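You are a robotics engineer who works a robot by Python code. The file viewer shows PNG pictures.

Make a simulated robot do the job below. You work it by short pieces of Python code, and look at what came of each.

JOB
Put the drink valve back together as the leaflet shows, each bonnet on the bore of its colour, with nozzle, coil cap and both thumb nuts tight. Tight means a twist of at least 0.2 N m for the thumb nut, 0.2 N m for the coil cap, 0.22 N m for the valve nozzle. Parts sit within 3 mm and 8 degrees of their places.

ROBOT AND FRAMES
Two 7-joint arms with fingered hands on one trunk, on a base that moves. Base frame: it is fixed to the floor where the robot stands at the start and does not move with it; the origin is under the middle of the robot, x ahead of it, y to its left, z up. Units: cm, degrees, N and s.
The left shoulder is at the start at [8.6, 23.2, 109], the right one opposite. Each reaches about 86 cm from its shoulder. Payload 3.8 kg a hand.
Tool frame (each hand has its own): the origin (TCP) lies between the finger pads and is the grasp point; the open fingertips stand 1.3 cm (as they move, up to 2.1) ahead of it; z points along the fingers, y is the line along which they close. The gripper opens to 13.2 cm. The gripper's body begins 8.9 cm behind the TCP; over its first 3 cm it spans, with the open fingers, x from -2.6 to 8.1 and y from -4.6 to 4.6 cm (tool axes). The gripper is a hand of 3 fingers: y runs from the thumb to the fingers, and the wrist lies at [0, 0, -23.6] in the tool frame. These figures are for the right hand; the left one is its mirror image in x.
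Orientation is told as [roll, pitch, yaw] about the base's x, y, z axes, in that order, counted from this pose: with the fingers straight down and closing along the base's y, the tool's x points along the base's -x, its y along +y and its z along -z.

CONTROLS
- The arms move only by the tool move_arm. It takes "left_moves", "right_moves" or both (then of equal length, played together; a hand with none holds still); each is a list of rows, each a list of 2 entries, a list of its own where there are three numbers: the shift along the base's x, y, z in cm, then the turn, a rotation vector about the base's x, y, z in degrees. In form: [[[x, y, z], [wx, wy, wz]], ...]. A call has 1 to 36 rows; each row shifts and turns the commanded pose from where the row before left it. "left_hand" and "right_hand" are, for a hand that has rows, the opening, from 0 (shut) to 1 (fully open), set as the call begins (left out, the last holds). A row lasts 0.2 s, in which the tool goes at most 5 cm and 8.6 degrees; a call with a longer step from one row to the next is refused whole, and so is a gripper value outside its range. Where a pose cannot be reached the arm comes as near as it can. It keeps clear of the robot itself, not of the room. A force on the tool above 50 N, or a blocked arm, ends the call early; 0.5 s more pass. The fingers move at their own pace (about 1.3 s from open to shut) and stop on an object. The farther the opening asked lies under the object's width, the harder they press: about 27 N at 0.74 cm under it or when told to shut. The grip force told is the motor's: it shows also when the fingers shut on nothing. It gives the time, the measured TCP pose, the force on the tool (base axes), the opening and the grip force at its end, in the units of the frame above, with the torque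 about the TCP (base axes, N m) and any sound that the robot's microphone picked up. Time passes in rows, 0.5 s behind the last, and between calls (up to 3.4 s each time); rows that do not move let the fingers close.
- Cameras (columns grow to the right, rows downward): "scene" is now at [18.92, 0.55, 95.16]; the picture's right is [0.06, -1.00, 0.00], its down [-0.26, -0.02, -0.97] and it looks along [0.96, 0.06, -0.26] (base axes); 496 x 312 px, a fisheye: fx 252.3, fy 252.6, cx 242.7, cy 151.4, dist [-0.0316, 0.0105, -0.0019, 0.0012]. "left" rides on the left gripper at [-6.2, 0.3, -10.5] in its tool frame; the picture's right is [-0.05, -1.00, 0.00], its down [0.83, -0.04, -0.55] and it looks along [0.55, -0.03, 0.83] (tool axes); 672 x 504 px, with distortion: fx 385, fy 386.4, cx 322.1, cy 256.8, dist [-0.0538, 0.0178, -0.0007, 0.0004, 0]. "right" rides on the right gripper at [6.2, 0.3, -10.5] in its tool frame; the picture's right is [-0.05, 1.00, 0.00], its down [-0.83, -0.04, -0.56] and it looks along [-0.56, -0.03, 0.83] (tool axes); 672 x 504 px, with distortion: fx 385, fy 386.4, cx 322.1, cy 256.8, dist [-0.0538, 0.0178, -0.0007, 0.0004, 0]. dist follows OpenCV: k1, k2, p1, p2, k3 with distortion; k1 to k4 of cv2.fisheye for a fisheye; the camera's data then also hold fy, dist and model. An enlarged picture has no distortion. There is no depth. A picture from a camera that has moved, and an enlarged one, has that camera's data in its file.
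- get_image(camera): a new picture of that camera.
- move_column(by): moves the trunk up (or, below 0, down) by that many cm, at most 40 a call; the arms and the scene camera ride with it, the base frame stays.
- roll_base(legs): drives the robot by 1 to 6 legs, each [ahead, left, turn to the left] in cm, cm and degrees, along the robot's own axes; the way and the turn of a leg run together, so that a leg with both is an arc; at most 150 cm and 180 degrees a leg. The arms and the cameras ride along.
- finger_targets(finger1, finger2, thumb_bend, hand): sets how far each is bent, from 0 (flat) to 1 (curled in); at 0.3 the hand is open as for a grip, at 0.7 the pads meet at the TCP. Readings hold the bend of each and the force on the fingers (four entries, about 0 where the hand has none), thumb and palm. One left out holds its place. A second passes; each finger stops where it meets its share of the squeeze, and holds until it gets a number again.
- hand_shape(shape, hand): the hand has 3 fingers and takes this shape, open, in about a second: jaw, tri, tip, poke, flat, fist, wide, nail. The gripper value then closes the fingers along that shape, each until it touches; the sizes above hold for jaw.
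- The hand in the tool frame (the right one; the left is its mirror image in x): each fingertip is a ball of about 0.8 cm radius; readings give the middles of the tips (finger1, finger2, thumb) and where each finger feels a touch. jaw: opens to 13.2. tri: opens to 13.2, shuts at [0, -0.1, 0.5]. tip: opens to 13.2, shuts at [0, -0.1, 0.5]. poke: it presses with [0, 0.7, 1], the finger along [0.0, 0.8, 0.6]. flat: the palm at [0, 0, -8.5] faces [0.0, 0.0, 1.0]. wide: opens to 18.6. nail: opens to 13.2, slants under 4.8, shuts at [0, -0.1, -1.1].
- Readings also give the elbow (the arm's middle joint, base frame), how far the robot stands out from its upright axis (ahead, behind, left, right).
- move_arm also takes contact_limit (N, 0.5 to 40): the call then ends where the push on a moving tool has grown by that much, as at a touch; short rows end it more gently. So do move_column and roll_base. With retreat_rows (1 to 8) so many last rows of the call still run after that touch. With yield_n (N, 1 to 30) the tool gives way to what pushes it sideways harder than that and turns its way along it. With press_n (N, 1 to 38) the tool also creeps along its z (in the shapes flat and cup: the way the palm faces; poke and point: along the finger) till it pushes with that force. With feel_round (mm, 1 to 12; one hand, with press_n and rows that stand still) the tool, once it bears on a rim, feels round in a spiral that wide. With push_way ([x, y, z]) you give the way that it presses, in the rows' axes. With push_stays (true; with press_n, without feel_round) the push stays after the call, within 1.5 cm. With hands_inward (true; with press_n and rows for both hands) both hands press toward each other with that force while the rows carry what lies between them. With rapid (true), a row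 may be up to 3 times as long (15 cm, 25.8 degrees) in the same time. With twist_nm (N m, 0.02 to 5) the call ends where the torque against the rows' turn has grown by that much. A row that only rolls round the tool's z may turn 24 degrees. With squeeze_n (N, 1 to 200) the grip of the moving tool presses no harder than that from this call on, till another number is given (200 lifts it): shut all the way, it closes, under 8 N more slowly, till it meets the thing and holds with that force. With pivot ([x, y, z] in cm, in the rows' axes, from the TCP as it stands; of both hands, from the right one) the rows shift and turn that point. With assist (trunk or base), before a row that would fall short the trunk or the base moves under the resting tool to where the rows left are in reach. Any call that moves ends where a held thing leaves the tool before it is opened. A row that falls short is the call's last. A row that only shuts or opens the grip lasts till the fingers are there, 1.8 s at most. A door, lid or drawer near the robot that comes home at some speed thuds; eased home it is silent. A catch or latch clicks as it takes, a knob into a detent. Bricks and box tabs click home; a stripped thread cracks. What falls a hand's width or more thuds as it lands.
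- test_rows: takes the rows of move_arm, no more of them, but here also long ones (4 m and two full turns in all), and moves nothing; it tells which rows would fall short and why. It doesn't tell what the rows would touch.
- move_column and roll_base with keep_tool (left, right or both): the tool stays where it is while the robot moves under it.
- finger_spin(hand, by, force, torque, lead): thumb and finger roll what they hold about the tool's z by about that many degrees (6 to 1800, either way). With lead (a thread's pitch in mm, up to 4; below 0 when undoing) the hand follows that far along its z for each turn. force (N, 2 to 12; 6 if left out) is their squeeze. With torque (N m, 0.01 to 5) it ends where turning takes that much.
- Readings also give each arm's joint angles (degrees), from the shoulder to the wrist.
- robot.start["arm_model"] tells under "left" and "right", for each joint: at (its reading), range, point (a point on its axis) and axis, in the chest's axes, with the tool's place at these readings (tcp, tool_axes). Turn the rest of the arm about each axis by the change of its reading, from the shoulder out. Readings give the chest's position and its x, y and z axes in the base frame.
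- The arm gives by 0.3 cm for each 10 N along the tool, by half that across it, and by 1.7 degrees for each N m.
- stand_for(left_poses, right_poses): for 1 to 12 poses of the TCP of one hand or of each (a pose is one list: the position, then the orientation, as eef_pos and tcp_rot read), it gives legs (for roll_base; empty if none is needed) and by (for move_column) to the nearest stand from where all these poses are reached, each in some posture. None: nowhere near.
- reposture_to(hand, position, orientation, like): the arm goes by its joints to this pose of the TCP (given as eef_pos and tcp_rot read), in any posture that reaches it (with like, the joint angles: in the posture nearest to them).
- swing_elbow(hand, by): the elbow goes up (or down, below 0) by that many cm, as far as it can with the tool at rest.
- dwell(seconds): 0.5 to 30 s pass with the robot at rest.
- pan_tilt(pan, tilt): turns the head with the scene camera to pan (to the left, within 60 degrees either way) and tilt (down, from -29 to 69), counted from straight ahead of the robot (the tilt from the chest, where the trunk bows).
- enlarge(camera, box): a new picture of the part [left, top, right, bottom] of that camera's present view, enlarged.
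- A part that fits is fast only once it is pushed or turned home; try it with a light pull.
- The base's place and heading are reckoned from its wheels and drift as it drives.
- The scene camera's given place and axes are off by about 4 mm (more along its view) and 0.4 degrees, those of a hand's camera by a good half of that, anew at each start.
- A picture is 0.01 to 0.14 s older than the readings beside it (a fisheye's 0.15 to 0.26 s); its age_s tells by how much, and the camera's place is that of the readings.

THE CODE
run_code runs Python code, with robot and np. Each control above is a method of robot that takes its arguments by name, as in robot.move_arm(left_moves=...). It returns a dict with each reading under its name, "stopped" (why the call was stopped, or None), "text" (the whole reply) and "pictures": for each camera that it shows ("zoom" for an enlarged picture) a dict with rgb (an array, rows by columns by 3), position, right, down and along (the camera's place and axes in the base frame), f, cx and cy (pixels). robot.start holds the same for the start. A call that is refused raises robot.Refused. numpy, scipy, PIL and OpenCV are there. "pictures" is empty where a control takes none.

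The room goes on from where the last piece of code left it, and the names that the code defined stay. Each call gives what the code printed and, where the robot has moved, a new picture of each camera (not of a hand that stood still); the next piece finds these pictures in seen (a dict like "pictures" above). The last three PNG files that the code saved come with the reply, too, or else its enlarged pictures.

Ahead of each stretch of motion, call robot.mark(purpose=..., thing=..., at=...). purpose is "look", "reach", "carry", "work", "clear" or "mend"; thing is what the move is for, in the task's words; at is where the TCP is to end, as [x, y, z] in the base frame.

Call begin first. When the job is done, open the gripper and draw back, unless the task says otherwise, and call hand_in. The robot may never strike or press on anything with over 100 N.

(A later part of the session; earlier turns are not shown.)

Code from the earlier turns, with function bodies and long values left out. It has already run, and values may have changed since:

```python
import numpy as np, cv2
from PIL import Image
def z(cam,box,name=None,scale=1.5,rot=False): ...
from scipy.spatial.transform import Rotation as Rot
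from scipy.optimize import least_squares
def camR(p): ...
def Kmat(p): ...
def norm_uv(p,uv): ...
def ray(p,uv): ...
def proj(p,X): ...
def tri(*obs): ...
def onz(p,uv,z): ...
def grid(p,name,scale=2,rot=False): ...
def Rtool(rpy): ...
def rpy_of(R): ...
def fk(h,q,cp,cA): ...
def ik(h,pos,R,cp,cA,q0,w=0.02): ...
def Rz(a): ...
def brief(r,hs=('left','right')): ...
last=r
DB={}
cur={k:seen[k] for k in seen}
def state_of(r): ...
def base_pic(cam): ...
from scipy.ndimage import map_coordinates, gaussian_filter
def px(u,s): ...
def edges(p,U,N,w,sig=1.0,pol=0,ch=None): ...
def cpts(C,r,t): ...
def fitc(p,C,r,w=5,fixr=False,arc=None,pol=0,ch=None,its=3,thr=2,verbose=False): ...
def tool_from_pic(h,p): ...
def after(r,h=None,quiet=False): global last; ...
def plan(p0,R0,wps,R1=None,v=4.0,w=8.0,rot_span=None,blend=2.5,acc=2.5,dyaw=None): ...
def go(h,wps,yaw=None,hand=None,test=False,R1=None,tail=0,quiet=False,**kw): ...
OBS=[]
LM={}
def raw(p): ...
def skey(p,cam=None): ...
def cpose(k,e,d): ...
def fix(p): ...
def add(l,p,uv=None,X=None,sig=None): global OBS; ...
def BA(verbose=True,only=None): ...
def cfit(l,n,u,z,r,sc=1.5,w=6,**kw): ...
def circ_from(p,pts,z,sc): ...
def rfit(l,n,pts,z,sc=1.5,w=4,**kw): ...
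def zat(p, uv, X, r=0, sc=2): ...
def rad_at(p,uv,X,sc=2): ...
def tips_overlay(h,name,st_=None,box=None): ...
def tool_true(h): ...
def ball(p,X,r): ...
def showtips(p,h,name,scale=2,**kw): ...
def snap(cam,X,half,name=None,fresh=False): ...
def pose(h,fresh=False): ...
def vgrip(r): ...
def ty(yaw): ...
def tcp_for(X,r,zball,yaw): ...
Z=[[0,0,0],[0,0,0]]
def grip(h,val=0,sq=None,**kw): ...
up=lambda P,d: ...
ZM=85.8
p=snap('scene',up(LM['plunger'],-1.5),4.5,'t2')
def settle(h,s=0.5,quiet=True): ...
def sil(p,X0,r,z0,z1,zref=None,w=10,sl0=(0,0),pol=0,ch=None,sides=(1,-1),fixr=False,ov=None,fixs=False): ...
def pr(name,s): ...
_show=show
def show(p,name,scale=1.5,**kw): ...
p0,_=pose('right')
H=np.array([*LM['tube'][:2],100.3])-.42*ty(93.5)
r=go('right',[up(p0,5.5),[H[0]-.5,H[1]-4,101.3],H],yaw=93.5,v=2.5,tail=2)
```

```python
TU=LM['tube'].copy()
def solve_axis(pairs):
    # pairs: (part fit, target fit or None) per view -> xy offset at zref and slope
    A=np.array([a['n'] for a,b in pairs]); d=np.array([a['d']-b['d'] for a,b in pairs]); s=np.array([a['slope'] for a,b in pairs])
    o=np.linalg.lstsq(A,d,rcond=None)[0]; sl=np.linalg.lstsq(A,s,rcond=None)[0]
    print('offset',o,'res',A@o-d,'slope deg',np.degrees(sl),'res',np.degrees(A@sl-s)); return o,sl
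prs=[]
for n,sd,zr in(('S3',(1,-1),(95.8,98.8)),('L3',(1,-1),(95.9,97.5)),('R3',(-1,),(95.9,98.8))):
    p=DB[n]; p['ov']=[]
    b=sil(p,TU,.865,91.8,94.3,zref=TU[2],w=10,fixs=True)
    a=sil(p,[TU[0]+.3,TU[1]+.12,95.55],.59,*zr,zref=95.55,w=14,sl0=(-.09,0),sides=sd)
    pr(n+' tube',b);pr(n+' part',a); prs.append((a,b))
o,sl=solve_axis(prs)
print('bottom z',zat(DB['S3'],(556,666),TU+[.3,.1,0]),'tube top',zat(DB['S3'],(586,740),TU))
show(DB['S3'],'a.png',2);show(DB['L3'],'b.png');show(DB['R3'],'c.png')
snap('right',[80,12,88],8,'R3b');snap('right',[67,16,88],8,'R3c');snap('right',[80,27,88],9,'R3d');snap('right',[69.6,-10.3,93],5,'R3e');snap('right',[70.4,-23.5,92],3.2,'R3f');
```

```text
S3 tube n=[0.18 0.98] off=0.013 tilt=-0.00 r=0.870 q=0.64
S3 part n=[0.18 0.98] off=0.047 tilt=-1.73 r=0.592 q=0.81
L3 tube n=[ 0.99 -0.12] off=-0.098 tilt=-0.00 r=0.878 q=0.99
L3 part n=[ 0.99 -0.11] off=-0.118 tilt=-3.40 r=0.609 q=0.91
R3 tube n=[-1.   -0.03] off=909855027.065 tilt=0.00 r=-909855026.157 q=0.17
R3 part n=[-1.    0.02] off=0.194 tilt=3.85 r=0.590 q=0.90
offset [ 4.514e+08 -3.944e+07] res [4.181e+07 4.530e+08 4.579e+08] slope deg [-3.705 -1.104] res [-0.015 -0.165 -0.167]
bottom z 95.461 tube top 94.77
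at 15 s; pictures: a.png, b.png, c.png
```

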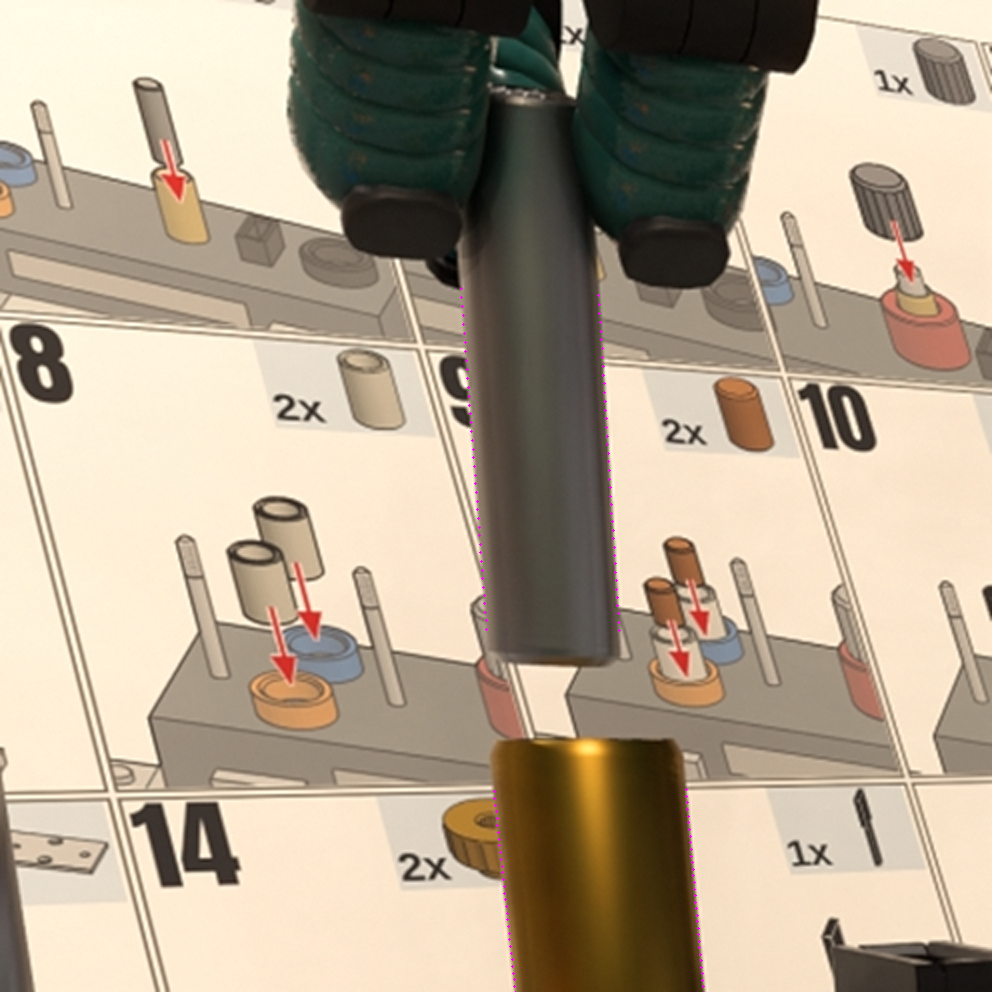

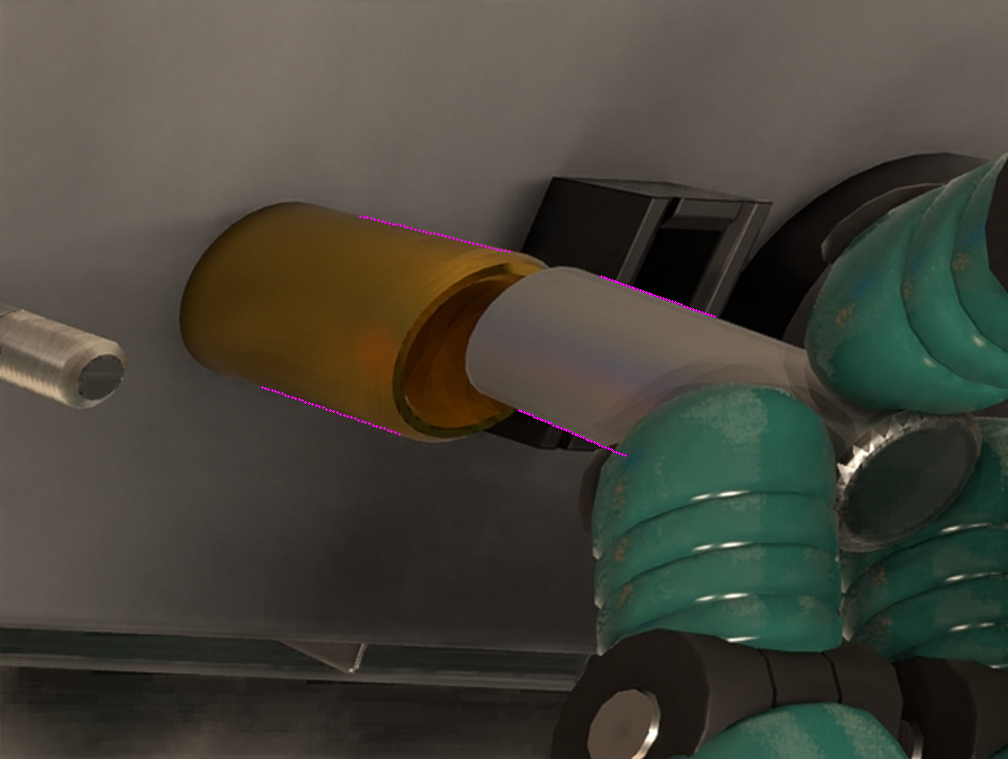

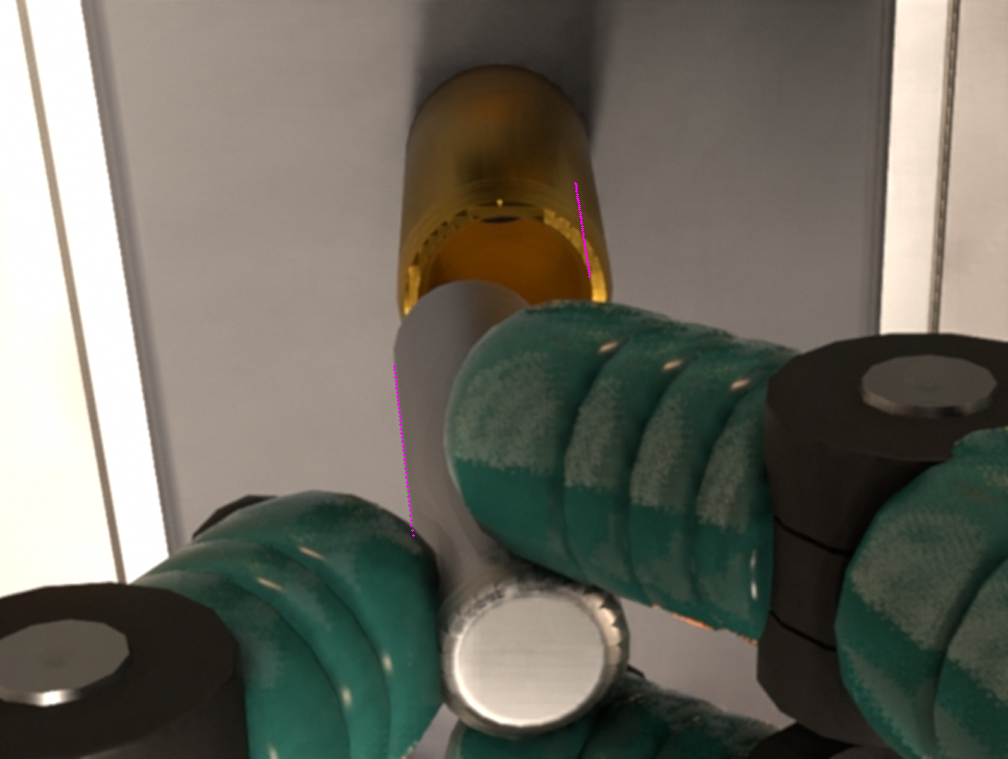

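```python
def sil(p,X0,r,z0,z1,zref=None,w=10,sl0=(0,0),pol=0,ch=None,sides=(1,-1),fixr=False,fixs=False,search=0.35):
    X0=np.array(X0,float); zref=X0[2] if zref is None else zref
    v=X0[:2]-p['position'][:2]; v/=np.linalg.norm(v); n=np.array([-v[1],v[0],0])
    zs=np.linspace(z0,z1,40); ax=np.c_[X0[0]+sl0[0]*(zs-X0[2]),X0[1]+sl0[1]*(zs-X0[2]),zs]; zc=zs.mean()
    im=p.setdefault('_sm',{}).get(1.0)
    if im is None: im=p['_sm'][1.0]=gaussian_filter((p['rgb']/255.)**0.7*255,(1,1,0))
    # coarse search over offset and slope
    ds=np.arange(-search-.2,search+.2001,.01); G={}
    for sd in sides:
        P=ax[:,None,:]+(sd*r+ds)[None,:,None]*n; U=proj(p,P.reshape(-1,3)).reshape(40,-1,2)
        vv=np.stack([map_coordinates(im[...,c],[U[...,1],U[...,0]],order=1,mode='nearest') for c in range(3)],-1); g=np.gradient(vv,axis=1)*sd
        m=g@np.array(ch,float) if ch is not None else (g.sum(-1)*pol if pol else np.linalg.norm(g,axis=-1))
        G[sd]=gaussian_filter(np.sqrt(np.clip(m,0,None)),(0,1.2))
    best=(-1,0,0)
    for s_ in ([0] if fixs else np.arange(-.1,.1001,.008)):
        os_=np.arange(-search,search+.001,.01); idx=np.clip(np.round((os_[:,None]+s_*(zs-zc)[None,:]-ds[0])/.01).astype(int),0,len(ds)-1)
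        sc=np.prod([G[sd][np.arange(40)[None,:],idx].mean(1) for sd in sides],0); i=sc.argmax()
        if sc[i]>best[0]: best=(sc[i],os_[i],s_)
    x=np.array([best[1]+best[2]*(zref-zc),best[2],r])
    for it in range(2):
        rows=[]
        for sd in sides:
            off=x[0]+x[1]*(zs-zref)+sd*x[2]; P=ax+off[:,None]*n
            U=proj(p,P); T=proj(p,P+[0,0,.01])-U; N=np.c_[T[:,1],-T[:,0]]; N/=np.linalg.norm(N,axis=1)[:,None]
            g=((proj(p,P+n*.01*sd)-U)*N).sum(1)/.01; N*=np.sign(g)[:,None]; g=abs(g)
            Ee,m=edges(p,U,N,4.5 if it==0 else 3,pol=pol,ch=ch); o=off+sd*((Ee-U)*N).sum(1)/g
            rows+= [(zs[i]-zref,sd,o[i],g[i]) for i in range(len(zs)) if m[i]>1.]
        rows=np.array(rows)
        if len(rows)<6: return None
        f=lambda x:np.r_[(x[0]+x[1]*rows[:,0]+rows[:,1]*x[2]-rows[:,2])*rows[:,3],(x[2]-r)*(1e3 if fixr or len(sides)==1 else 10),x[1]*(1e4 if fixs else 0)]
        fr=lambda x:(lambda e:np.r_[e[:-2]/(1+e[:-2]**2/.25)**.25,e[-2:]])(f(x))
        x=least_squares(fr,x).x
    q=float((abs(f(x)[:-2])<1).sum()/(40*len(sides)))
    pts=np.concatenate([ax+(x[0]+x[1]*(zs-zref)+sd*x[2])[:,None]*n for sd in sides]); p.setdefault('ov',[]).append(pts)
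    a0=np.r_[X0[0]+sl0[0]*(zref-X0[2]),X0[1]+sl0[1]*(zref-X0[2])]
    return dict(n=n[:2],pt=a0+x[0]*n[:2],off=round(float(x[0]),3),slope=float(x[1]+np.array(sl0)@n[:2]),r=round(float(x[2]),3),q=round(q,2))
def solve_axis(pairs):
    A=np.array([a['n'] for a,b in pairs]); d=np.array([a['n']@(a['pt']-b['pt']) for a,b in pairs]); s=np.array([a['slope'] for a,b in pairs])
    o=np.linalg.lstsq(A,d,rcond=None)[0]; sl=np.linalg.lstsq(A,s,rcond=None)[0]
    print('offset',o,'res',A@o-d,'slope deg',np.degrees(sl),'res',np.degrees(A@sl-s)); return o,sl
prs=[]
for n,sd,zr in(('S3',(1,-1),(95.8,98.8)),('L3',(1,-1),(95.9,97.5)),('R3',(-1,),(95.9,98.8))):
    p=DB[n]; p['ov']=[]
    b=sil(p,TU,.87,91.8,94.3,zref=TU[2],fixs=True)
    a=sil(p,[TU[0]+.2,TU[1]+.12,95.46],.595,*zr,zref=95.46,sl0=(-.06,0),sides=sd,search=.2)
    pr(n+' tube',b);pr(n+' part',a); prs.append((a,b))
o,sl=solve_axis(prs)
print(last['right_eef_pos'],last['right_tcp_rot'],tool_from_pic('right',cur['right'])[0],fk('right',last['right_joint angles'],np.array(last['chest position']),last['chest axes'])[0])
show(DB['R3b'],'a.png');show(DB['R3c'],'b.png');show(DB['R3d'],'c.png')
```

```text
S3 tube n=[0.18 0.98] off=0.011 tilt=-0.00 r=0.869 q=0.65
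S3 part n=[0.18 0.98] off=0.067 tilt=-1.74 r=0.591 q=0.88
L3 tube n=[ 0.99 -0.12] off=-0.098 tilt=-0.00 r=0.878 q=1.00
L3 part n=[ 0.99 -0.11] off=-0.014 tilt=-3.43 r=0.608 q=0.95
R3 tube n=[-1.   -0.03] off=0.199 tilt=0.00 r=0.889 q=1.00
R3 part n=[-1.  0.] off=0.094 tilt=3.85 r=0.595 q=0.93
offset [0.298 0.16 ] res [0.001 0.008 0.008] slope deg [-3.712 -1.11 ] res [-0.016 -0.139 -0.141]
[70.54, -18.31, 100.39] [0.0, 0.2, 93.4] [ 70.477 -18.269 100.427] [ 70.426 -18.366 100.4  ]
at 15 s; pictures: a.png, b.png, c.png
```

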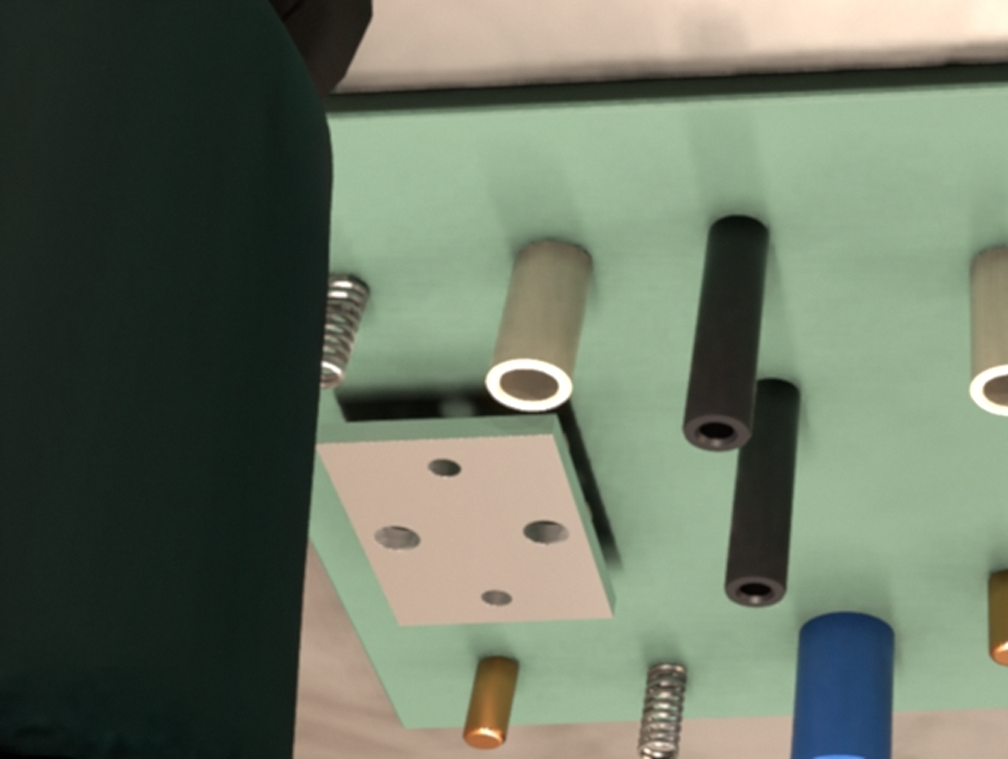

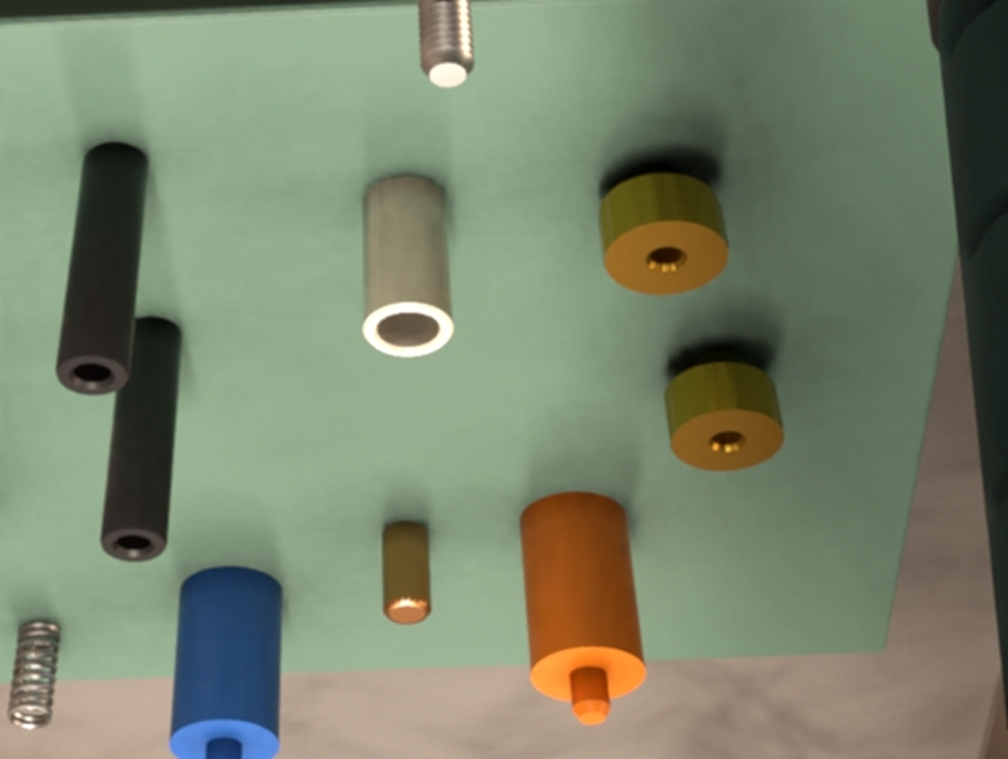

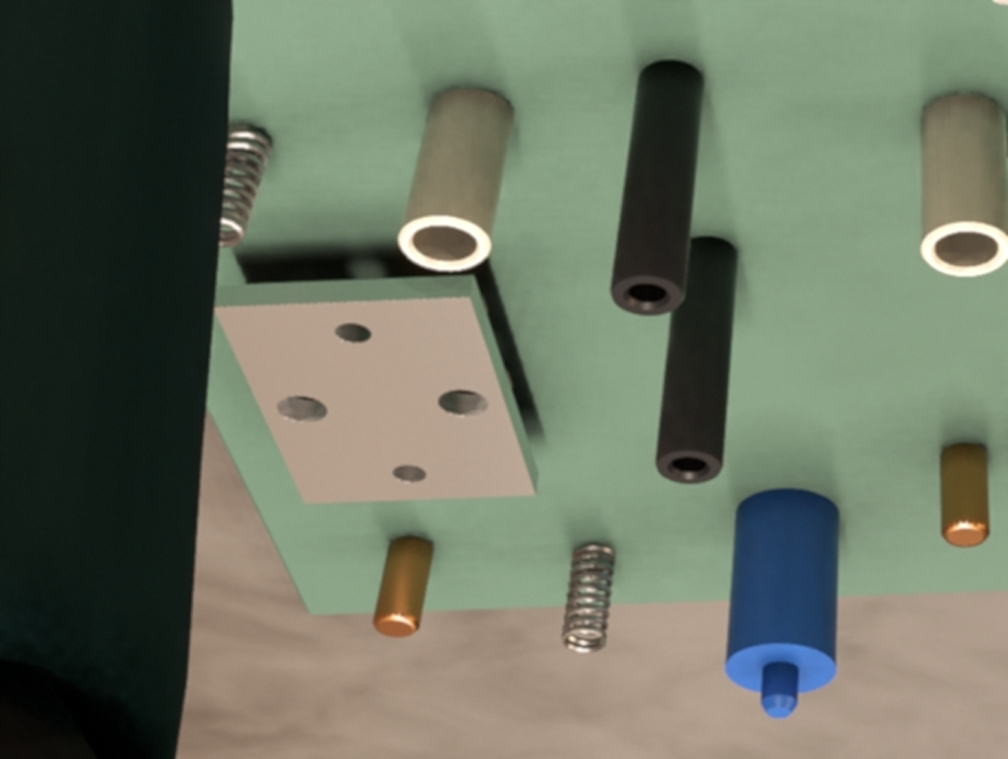

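```python
def align_rows(h,foot,o,sl,dz0,n=3):
    # rows that right the part about its foot, centre it and sink by dz0
    p,R=pose(h); rv=np.degrees([sl[1],-sl[0],0]); Rr=Rot.from_rotvec(rv,degrees=True).as_matrix()
    foot=np.array(foot,float); d=foot+[-o[0],-o[1],-dz0]+Rr@(p-foot)-p
    return [[(d/n).tolist(),(rv/n).tolist()]]*n
def down_rows(d,step=.5):
    n=int(np.ceil(abs(d)/step)); return [[[0,0,-d/n],[0,0,0]]]*n
def mv(h,rows,hand=None,quiet=False,**kw):
    a={h+'_moves':rows}
    if hand is not None: a[h+'_hand']=hand
    return after(robot.move_arm(**a,**kw),h,quiet)
rows=align_rows('right',[TU[0]+o[0],TU[1]+o[1],95.46],o,sl,.3)+down_rows(4.1,.4)
z0=pose('right')[0][2]
r=mv('right',rows,contact_limit=3.5); print(z0-pose('right')[0][2])
p=snap('scene',up(TU,0),4,'t'); show(p,'a.png',2)
```

```text
t=18.4 right [ 70.49 -18.41  96.08] [ 3.9  0.9 93.5] F [0.0, 0.4, 2.3] T [0.0, 0.0, 0.01] w 0.0 g 7.3 ff [5.7, 5.6, 0.1, 0.1, 6.0, 0.0] | stop: None 
4.330001263914539
at 18 s; pictures: scene, right, a.png
```

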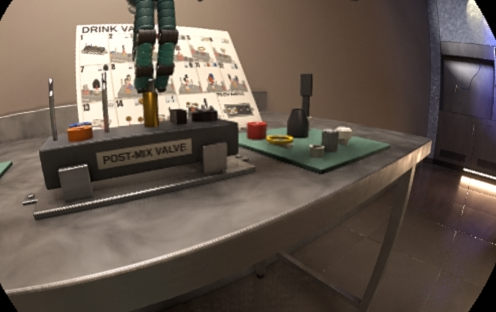

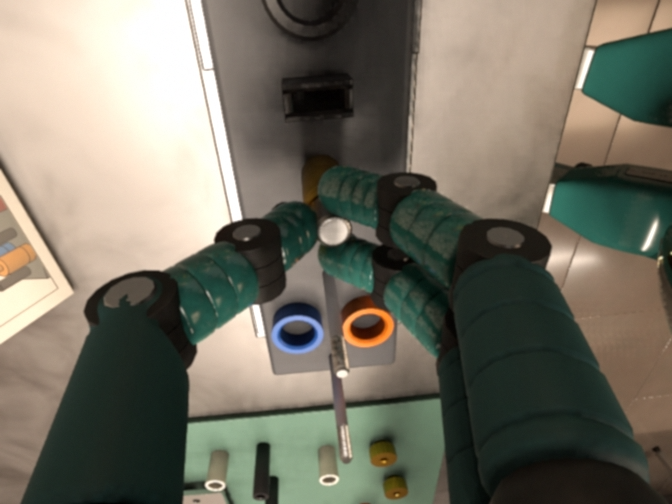

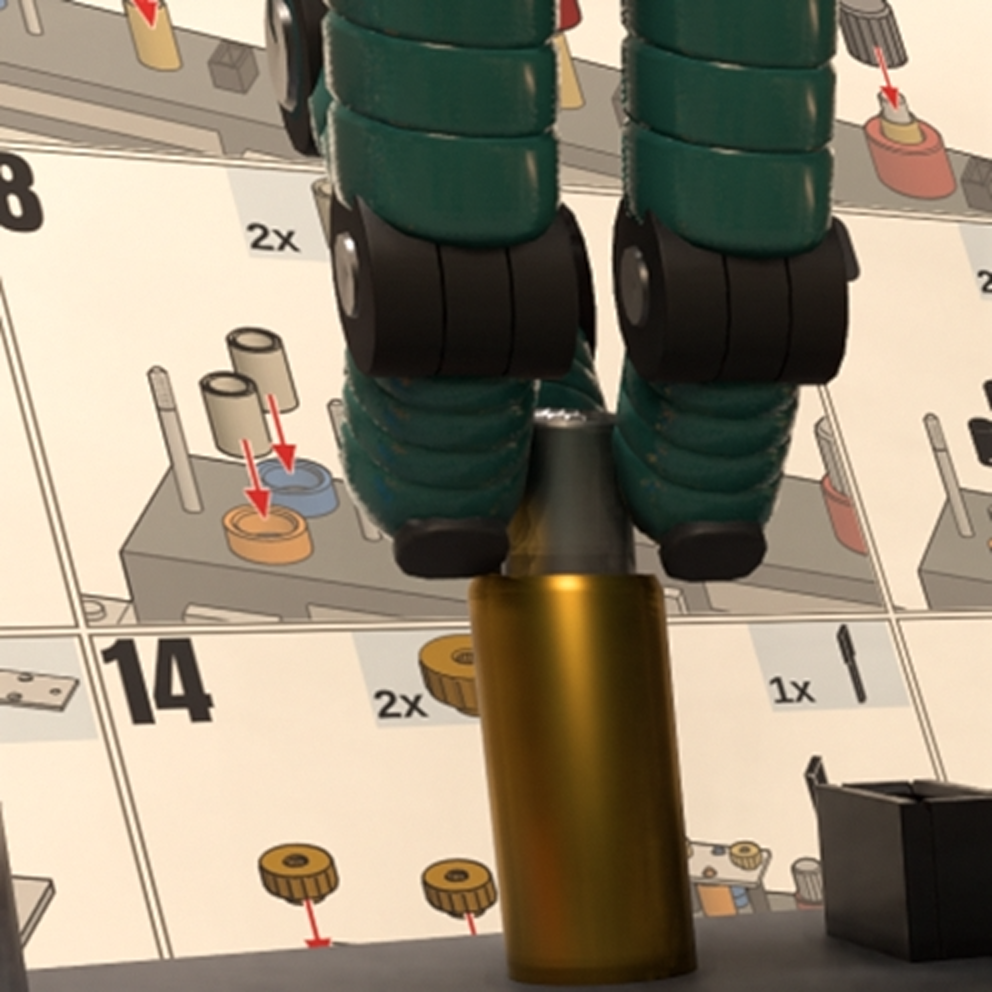

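```python
def vgrip(r):
    d=np.sqrt(max((r+.73)**2-1.44,.01)); return (r+.8-d)/2, r+d-.8
_go=go
def go(h,wps,yaw=None,hand=None,lead=0,tail=0,R1=None,test=False,quiet=False,**kw):
    pk_={k:kw.pop(k) for k in('v','w','rot_span','blend','acc','dyaw') if k in kw}
    p,R=pose(h)
    if yaw is not None: R1=Rtool([0,0,yaw])
    rows=[Z]*lead+plan(p,R,wps,R1,**pk_)+[Z]*tail
    if test: print(len(rows),robot.test_rows(**{h+'_moves':rows})['text']); return
    return mv(h,rows,hand,quiet,**kw)
p0,_=pose('right')
T=tcp_for(LM['coil'],1.785,87.75,93.5); print(T,vgrip(1.785))
robot.mark(purpose='clear',thing='plunger',at=up(p0,3).round(1).tolist())
robot.mark(purpose='reach',thing='coil',at=T.round(1).tolist())
r=go('right',[up(p0,3.5),[74,-29,99],up(T,5.5),T],yaw=93.5,hand=5.0/13.2,lead=2,v=2.8,tail=1,rot_span=(1,3))
p=snap('right',LM['coil'],3.2,'t'); print(fitc(p,LM['coil'],1.03,w=12),fitc(p,LM['coil'],.92,w=12)); showtips(p,'right','a.png',1.5,circ=[(LM['coil'],.92)])
p=snap('scene',up(TU,0),4,'t2'); show(p,'b.png',2,circ=[(TU,.82),(up(TU,1.1),.47)])
```

```text
[ 78.89 -38.73  88.2 ] (np.float64(0.18737274488410183), np.float64(3.1952545102317966))
t=22.7 right [ 78.93 -38.66  88.04] [ 0.2  0.3 93.7] F [0.2, 0.0, -0.8] T [0.01, -0.01, -0.01] w 4.99 g 0.0 ff [0.0, 0.0, 0.1, 0.0, 0.1, 0.0] | stop: None 
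(array([ 78.703, -38.742,  88.513]), 1.03, nan) (array([ 78.703, -38.742,  88.513]), 0.92, nan)
at 23 s; pictures: scene, right, a.png, b.png
```

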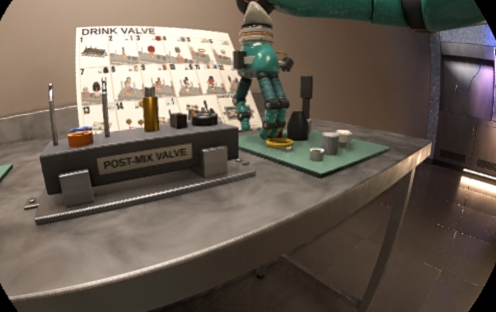

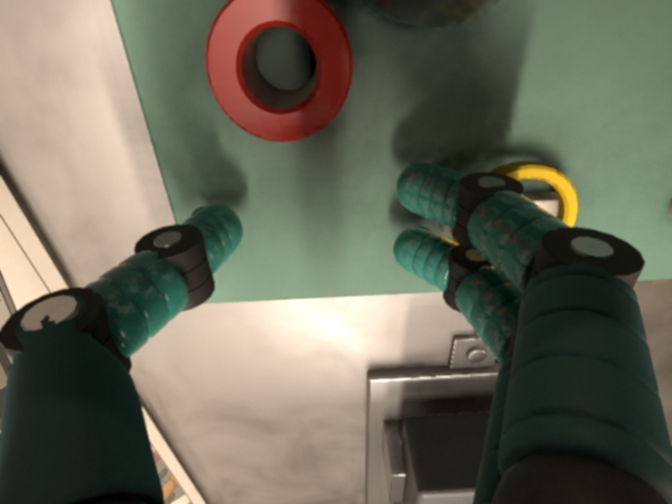

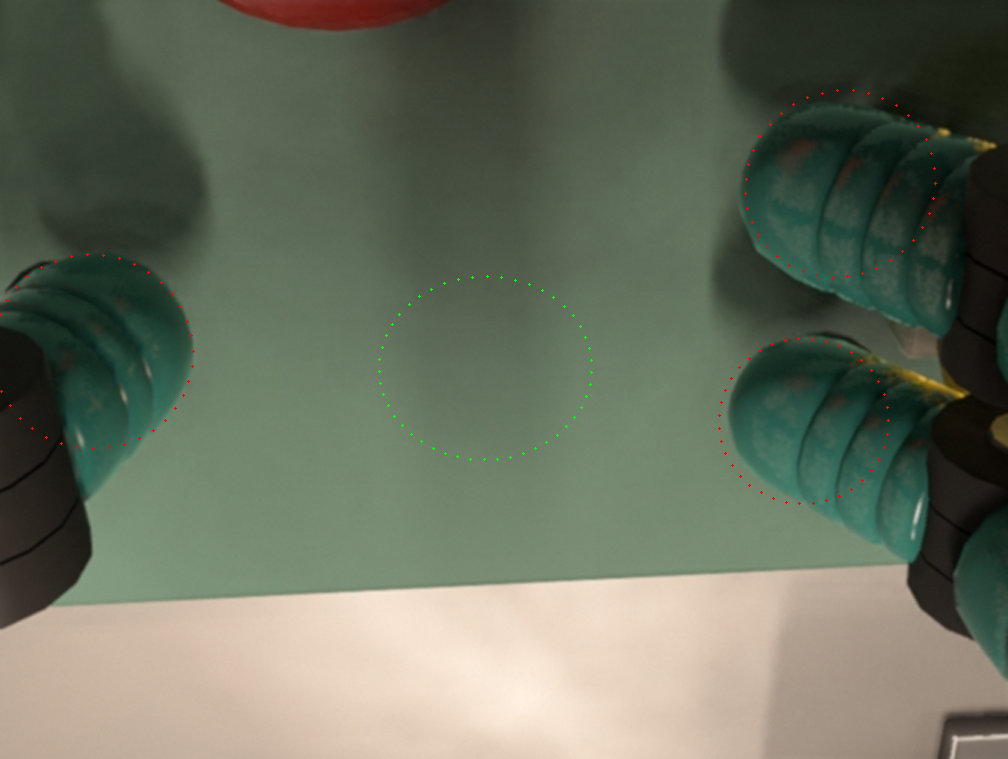

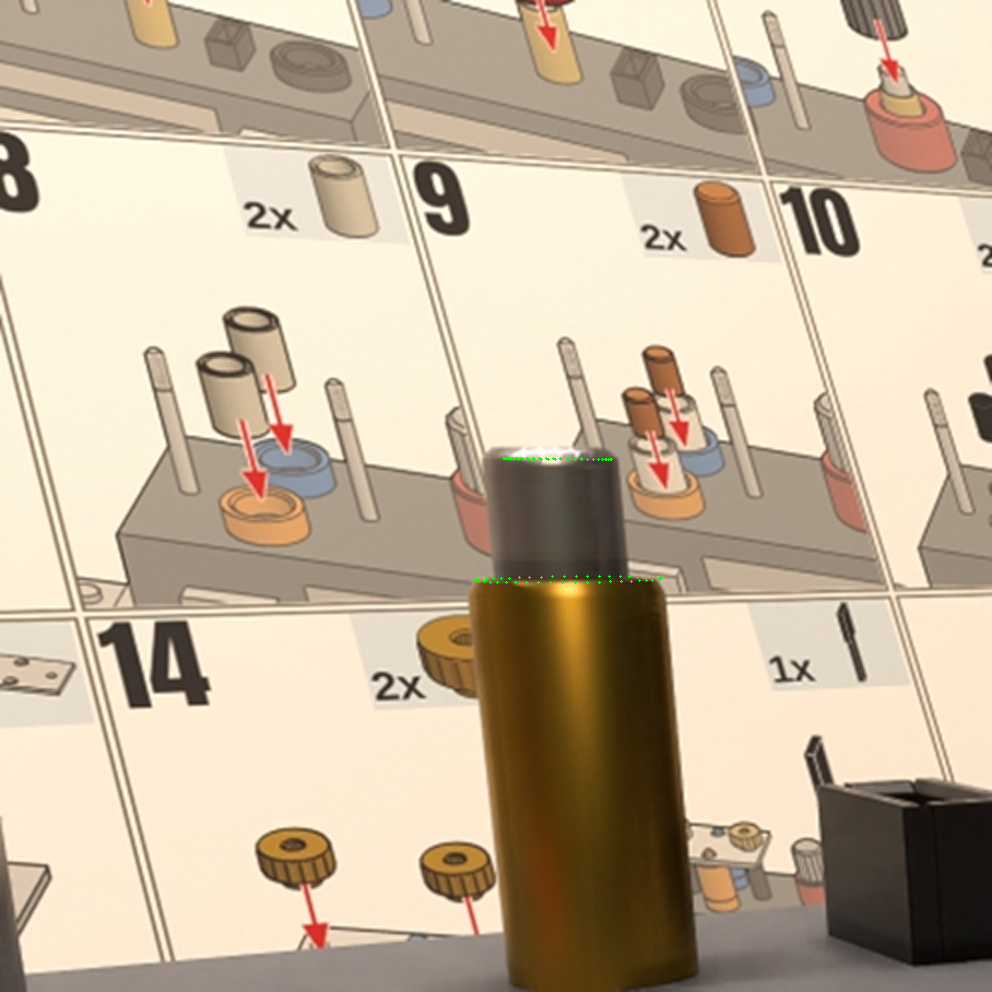

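```python
print(last['text'])
rows=plan(p0,Rtool([3.9,.9,93.5]),[up(p0,3.5),[74,-29,99],up(T,5.5),T],Rtool([0,0,93.5]),v=2.8,rot_span=(1,3))
print(p0+np.cumsum([r_[0] for r_ in rows],0))
p=dict(cur['right']);p['cam']='right';fix(p)
print('coil now',onz(p,(280,67),88.51))
p=snap('scene',[77,-43,88],8,'t2'); show(p,'a.png',2,circ=[(LM['coil'],1.7),(LM['nozzle'],1.2),(LM['oring'],2.1),(LM['cap'],1.1)])
```

```text
time_s: 22.7
left_eef_pos: [66.72, 2.33, 114.44]
left_tcp_rot: [0.0, 0.0, 3.6]
left_contact_force: [-0.3, -0.3, -1.1]
left_torque: [-0.01, 0.01, 0.0]
left_width: 13.19
left_grasp_force: 0.1
left_shape: jaw
left_bend: [0.3, 0.3, 0.3]
left_finger forces: [0.1, 0.0, 0.0, 0.0, 0.0, 0.0]
left_fingertips: [[-1.19, 7.38, 0.54], [1.15, 7.43, 0.55], [-0.02, -7.55, 0.5]]
left_joint angles: [137.8, 54.9, -60.8, 92.1, -60.9, 114.9, -11.7]
left_elbow: [57.24, 27.07, 124.35]
right_eef_pos: [78.96, -38.74, 88.03]
right_tcp_rot: [0.2, 0.3, 93.5]
right_contact_force: [0.2, 0.0, -0.8]
right_torque: [0.01, -0.01, -0.01]
right_width: 4.99
right_grasp_force: 0.0
right_shape: tip
right_bend: [0.55, 0.55, 0.55]
right_finger forces: [0.0, 0.0, 0.1, 0.0, 0.1, 0.0]
right_fingertips: [[1.21, 3.39, 0.51], [-1.22, 3.26, 0.47], [-0.04, -3.4, 0.39]]
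right_joint angles: [98.3, 82.4, -65.4, 97.5, 96.2, -90.4, -141.3]
right_elbow: [54.9, -56.54, 111.4]
right joints allow a turn about the tool's z of: [310.0, -30.0]
trunk travel left (down, up): [-37.5, 10.7]
robot x, y, heading: [24.28, -8.64, 3.5]
stands out: [59.9, 28.0, 41.1, 56.5]
chest position: [28.15, -8.61, 107.73]
chest axes: [[0.8934, 0.055, -0.4459], [-0.0615, 0.9981, 0.0], [0.445, 0.0274, 0.8951]]
head pan, tilt: [-35.0, 15.1]
[[ 70.489 -18.408  96.612]
 [ 70.497 -18.432  98.215]
 [ 71.121 -20.315  99.474]
 [ 71.961 -22.849  99.335]
 [ 72.801 -25.383  99.197]
 [ 73.663 -27.903  98.985]
 [ 74.653 -30.273  98.268]
 [ 75.728 -32.438  97.127]
 [ 76.807 -34.586  95.957]
 [ 77.887 -36.734  94.787]
 [ 78.731 -38.414  92.963]
 [ 78.89  -38.73   90.339]
 [ 78.89  -38.73   88.735]
 [ 78.89  -38.73   88.2  ]]
coil now [ 79.855 -43.522  88.51 ]
at 23 s; pictures: a.png
```

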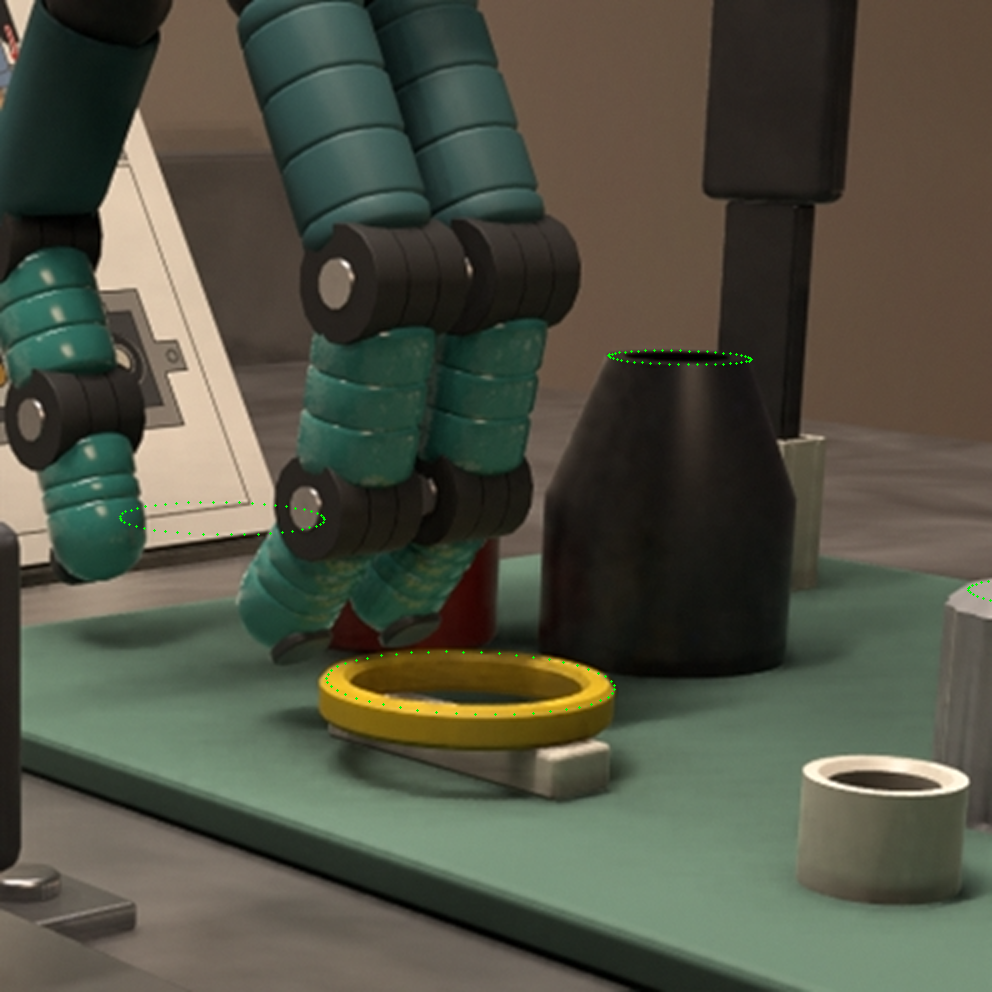

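```python
settle('right')
p=snap('right',[79.86,-43.52,88.5],2.6,'R4'); 
c1=fitc(p,[79.86,-43.52,88.513],1.03,w=14);c2=fitc(p,c1[0],1.68,w=8); print(c1,c2)
show(p,'a.png',circ=[c1[:2],c2[:2]])
q=snap('right',LM['oring'],3.2,'R4b'); print('oring',fitc(q,LM['oring'],2.13,w=10,fixr=True))
print('lever holder',onz(DB['S2b'],px((915,524),2),ZM)); o_,d_=ray(DB['S2f'],px((283,716),2)); print(o_,d_)
```

```text
(array([ 79.922, -43.435,  88.513]), 1.056, 1.0) (array([ 79.924, -43.432,  88.513]), 1.719, 0.62)
oring (array([ 72.099, -38.596,  87.015]), 2.13, 0.19)
lever holder [ 79.223 -53.283  85.8  ]
[ 42.122 -13.137  95.469] [ 0.693 -0.719  0.049]
at 23 s; pictures: scene, a.png
```

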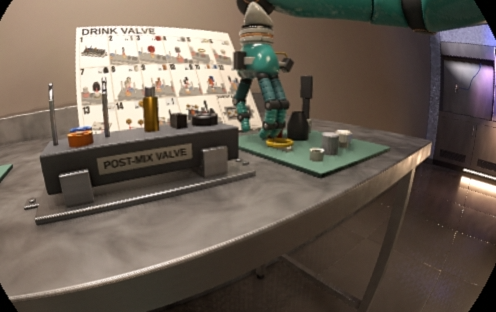

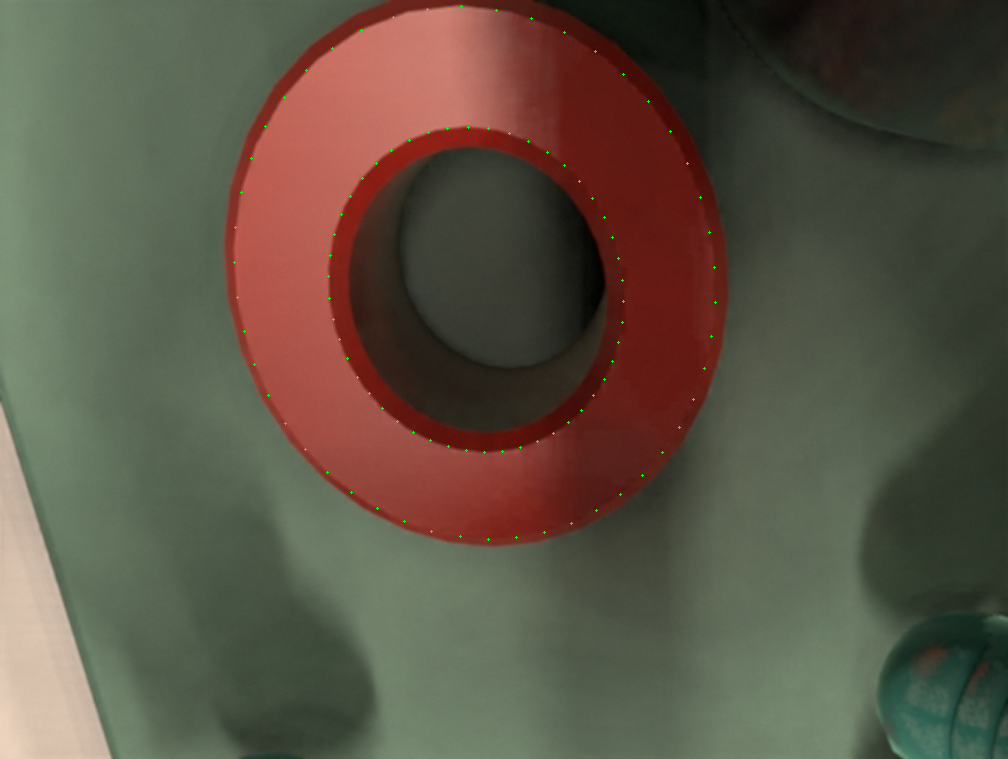

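```python
CO=c1[0].copy()
OBS=[o for o in OBS if o[0]!='coil']; LM.pop('coil')
p0,_=pose('right'); T=tcp_for(CO,1.785,87.75,45)
robot.mark(purpose='mend',thing='coil (found shifted on the mat)',at=T.round(1).tolist())
r=go('right',[up(p0,3.6),up(T,3.6),up(T,2.4)],yaw=45,v=2,rot_span=(1,2),blend=1.5,tail=1)
p=snap('right',CO,3.2,'t'); c=fitc(p,CO,1.056,w=14); print(c,CO)
if c[2]>.6 and np.linalg.norm(c[0]-CO)<.4:
    T=tcp_for(c[0],1.785,87.75,45)
    robot.mark(purpose='reach',thing='coil',at=T.round(1).tolist())
    r=go('right',[T],yaw=45,v=.5,acc=1,contact_limit=2.5)
p=snap('right',CO,3.2,'t'); c=fitc(p,CO,1.056,w=14); print(c); showtips(p,'right','a.png',1.5,circ=[c[:2]])
```

```text
t=25.7 right [ 80.08 -43.71  90.68] [-0.1 -0.1 45. ] F [-0.4, 0.4, 0.1] T [-0.02, -0.02, 0.02] w 4.99 g 0.1 ff [0.0, 0.1, 0.0, 0.1, 0.1, 0.0] | stop: None 
(array([ 79.958, -43.437,  88.513]), 1.014, 0.53) [ 79.922 -43.435  88.513]
(array([ 79.957, -43.438,  88.513]), 1.014, 0.51)
at 26 s; pictures: scene, right, a.png
```

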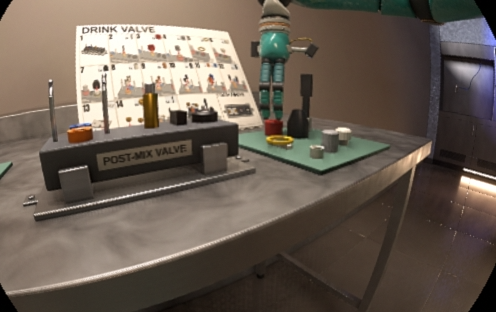

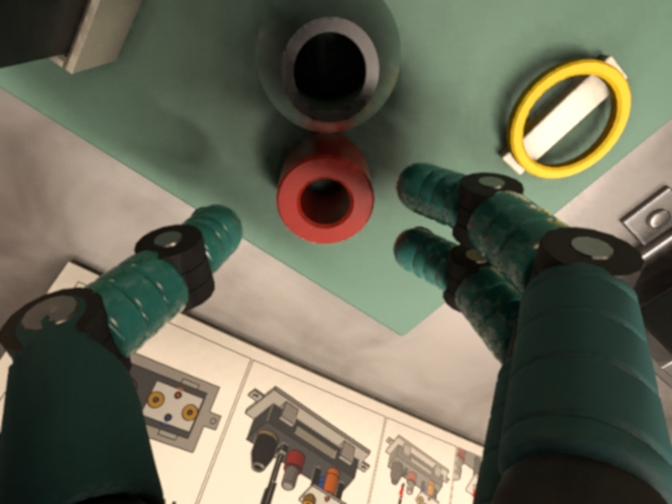

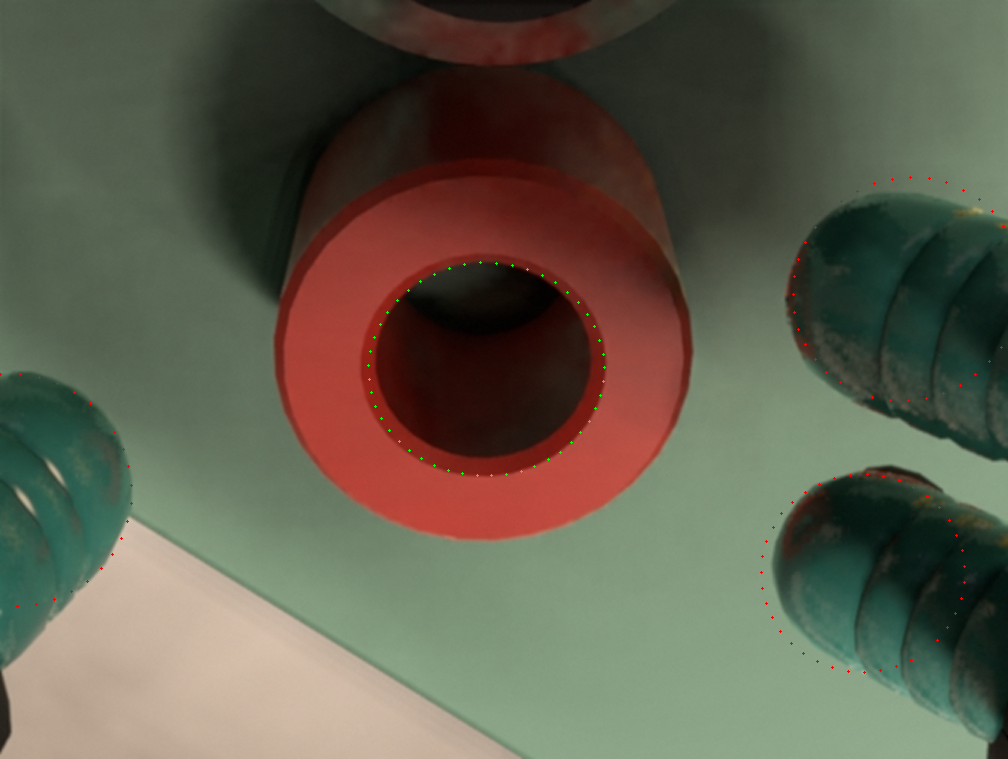

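```python
c=fitc(p,c[0],1.79,w=6,arc=[(-45,135)]); print(c)
snap('right',LM['nozzle'],3,'R5n');snap('right',LM['oring'],3.2,'R5o');snap('right',[79.5,-53,87],3,'R5l')
T=tcp_for(c[0],1.785,87.75,45)
robot.mark(purpose='reach',thing='coil',at=T.round(1).tolist())
r=go('right',[T],yaw=45,v=.5,acc=1,contact_limit=2.5)
if not r['stopped']:
    r=grip('right',0,7.5)
    p=snap('right',CO,3.2,'t'); showtips(p,'right','a.png',1.5,circ=[(c[0],1.79)])
```

```text
(array([ 79.904, -43.524,  88.513]), 1.791, 1.0)
t=27.3 right [ 80.09 -43.56  88.17] [-0.1 -0.1 45.1] F [-0.1, 0.0, -0.1] T [0.0, -0.02, 0.0] w 4.99 g 0.1 ff [0.1, 0.0, 0.1, 0.1, 0.0, 0.0] | stop: None 
t=28.9 right [ 80.09 -43.56  88.17] [-0.1 -0.1 45.1] F [-0.5, 0.0, 0.2] T [0.04, 0.0, -0.01] w 2.85 g 7.7 ff [3.2, 3.1, 0.0, 0.0, 6.4, 0.0] | stop: None 
  tips [[1.21, 2.17, 0.54], [-1.27, 2.21, 0.53], [0.01, -2.32, 0.34]] [('right_touch', [[0.83, 1.6, 0.42], [-0.73, 1.69, 0.49], [0.02, -1.54, 0.37]])]
at 29 s; pictures: scene, right, a.png
```

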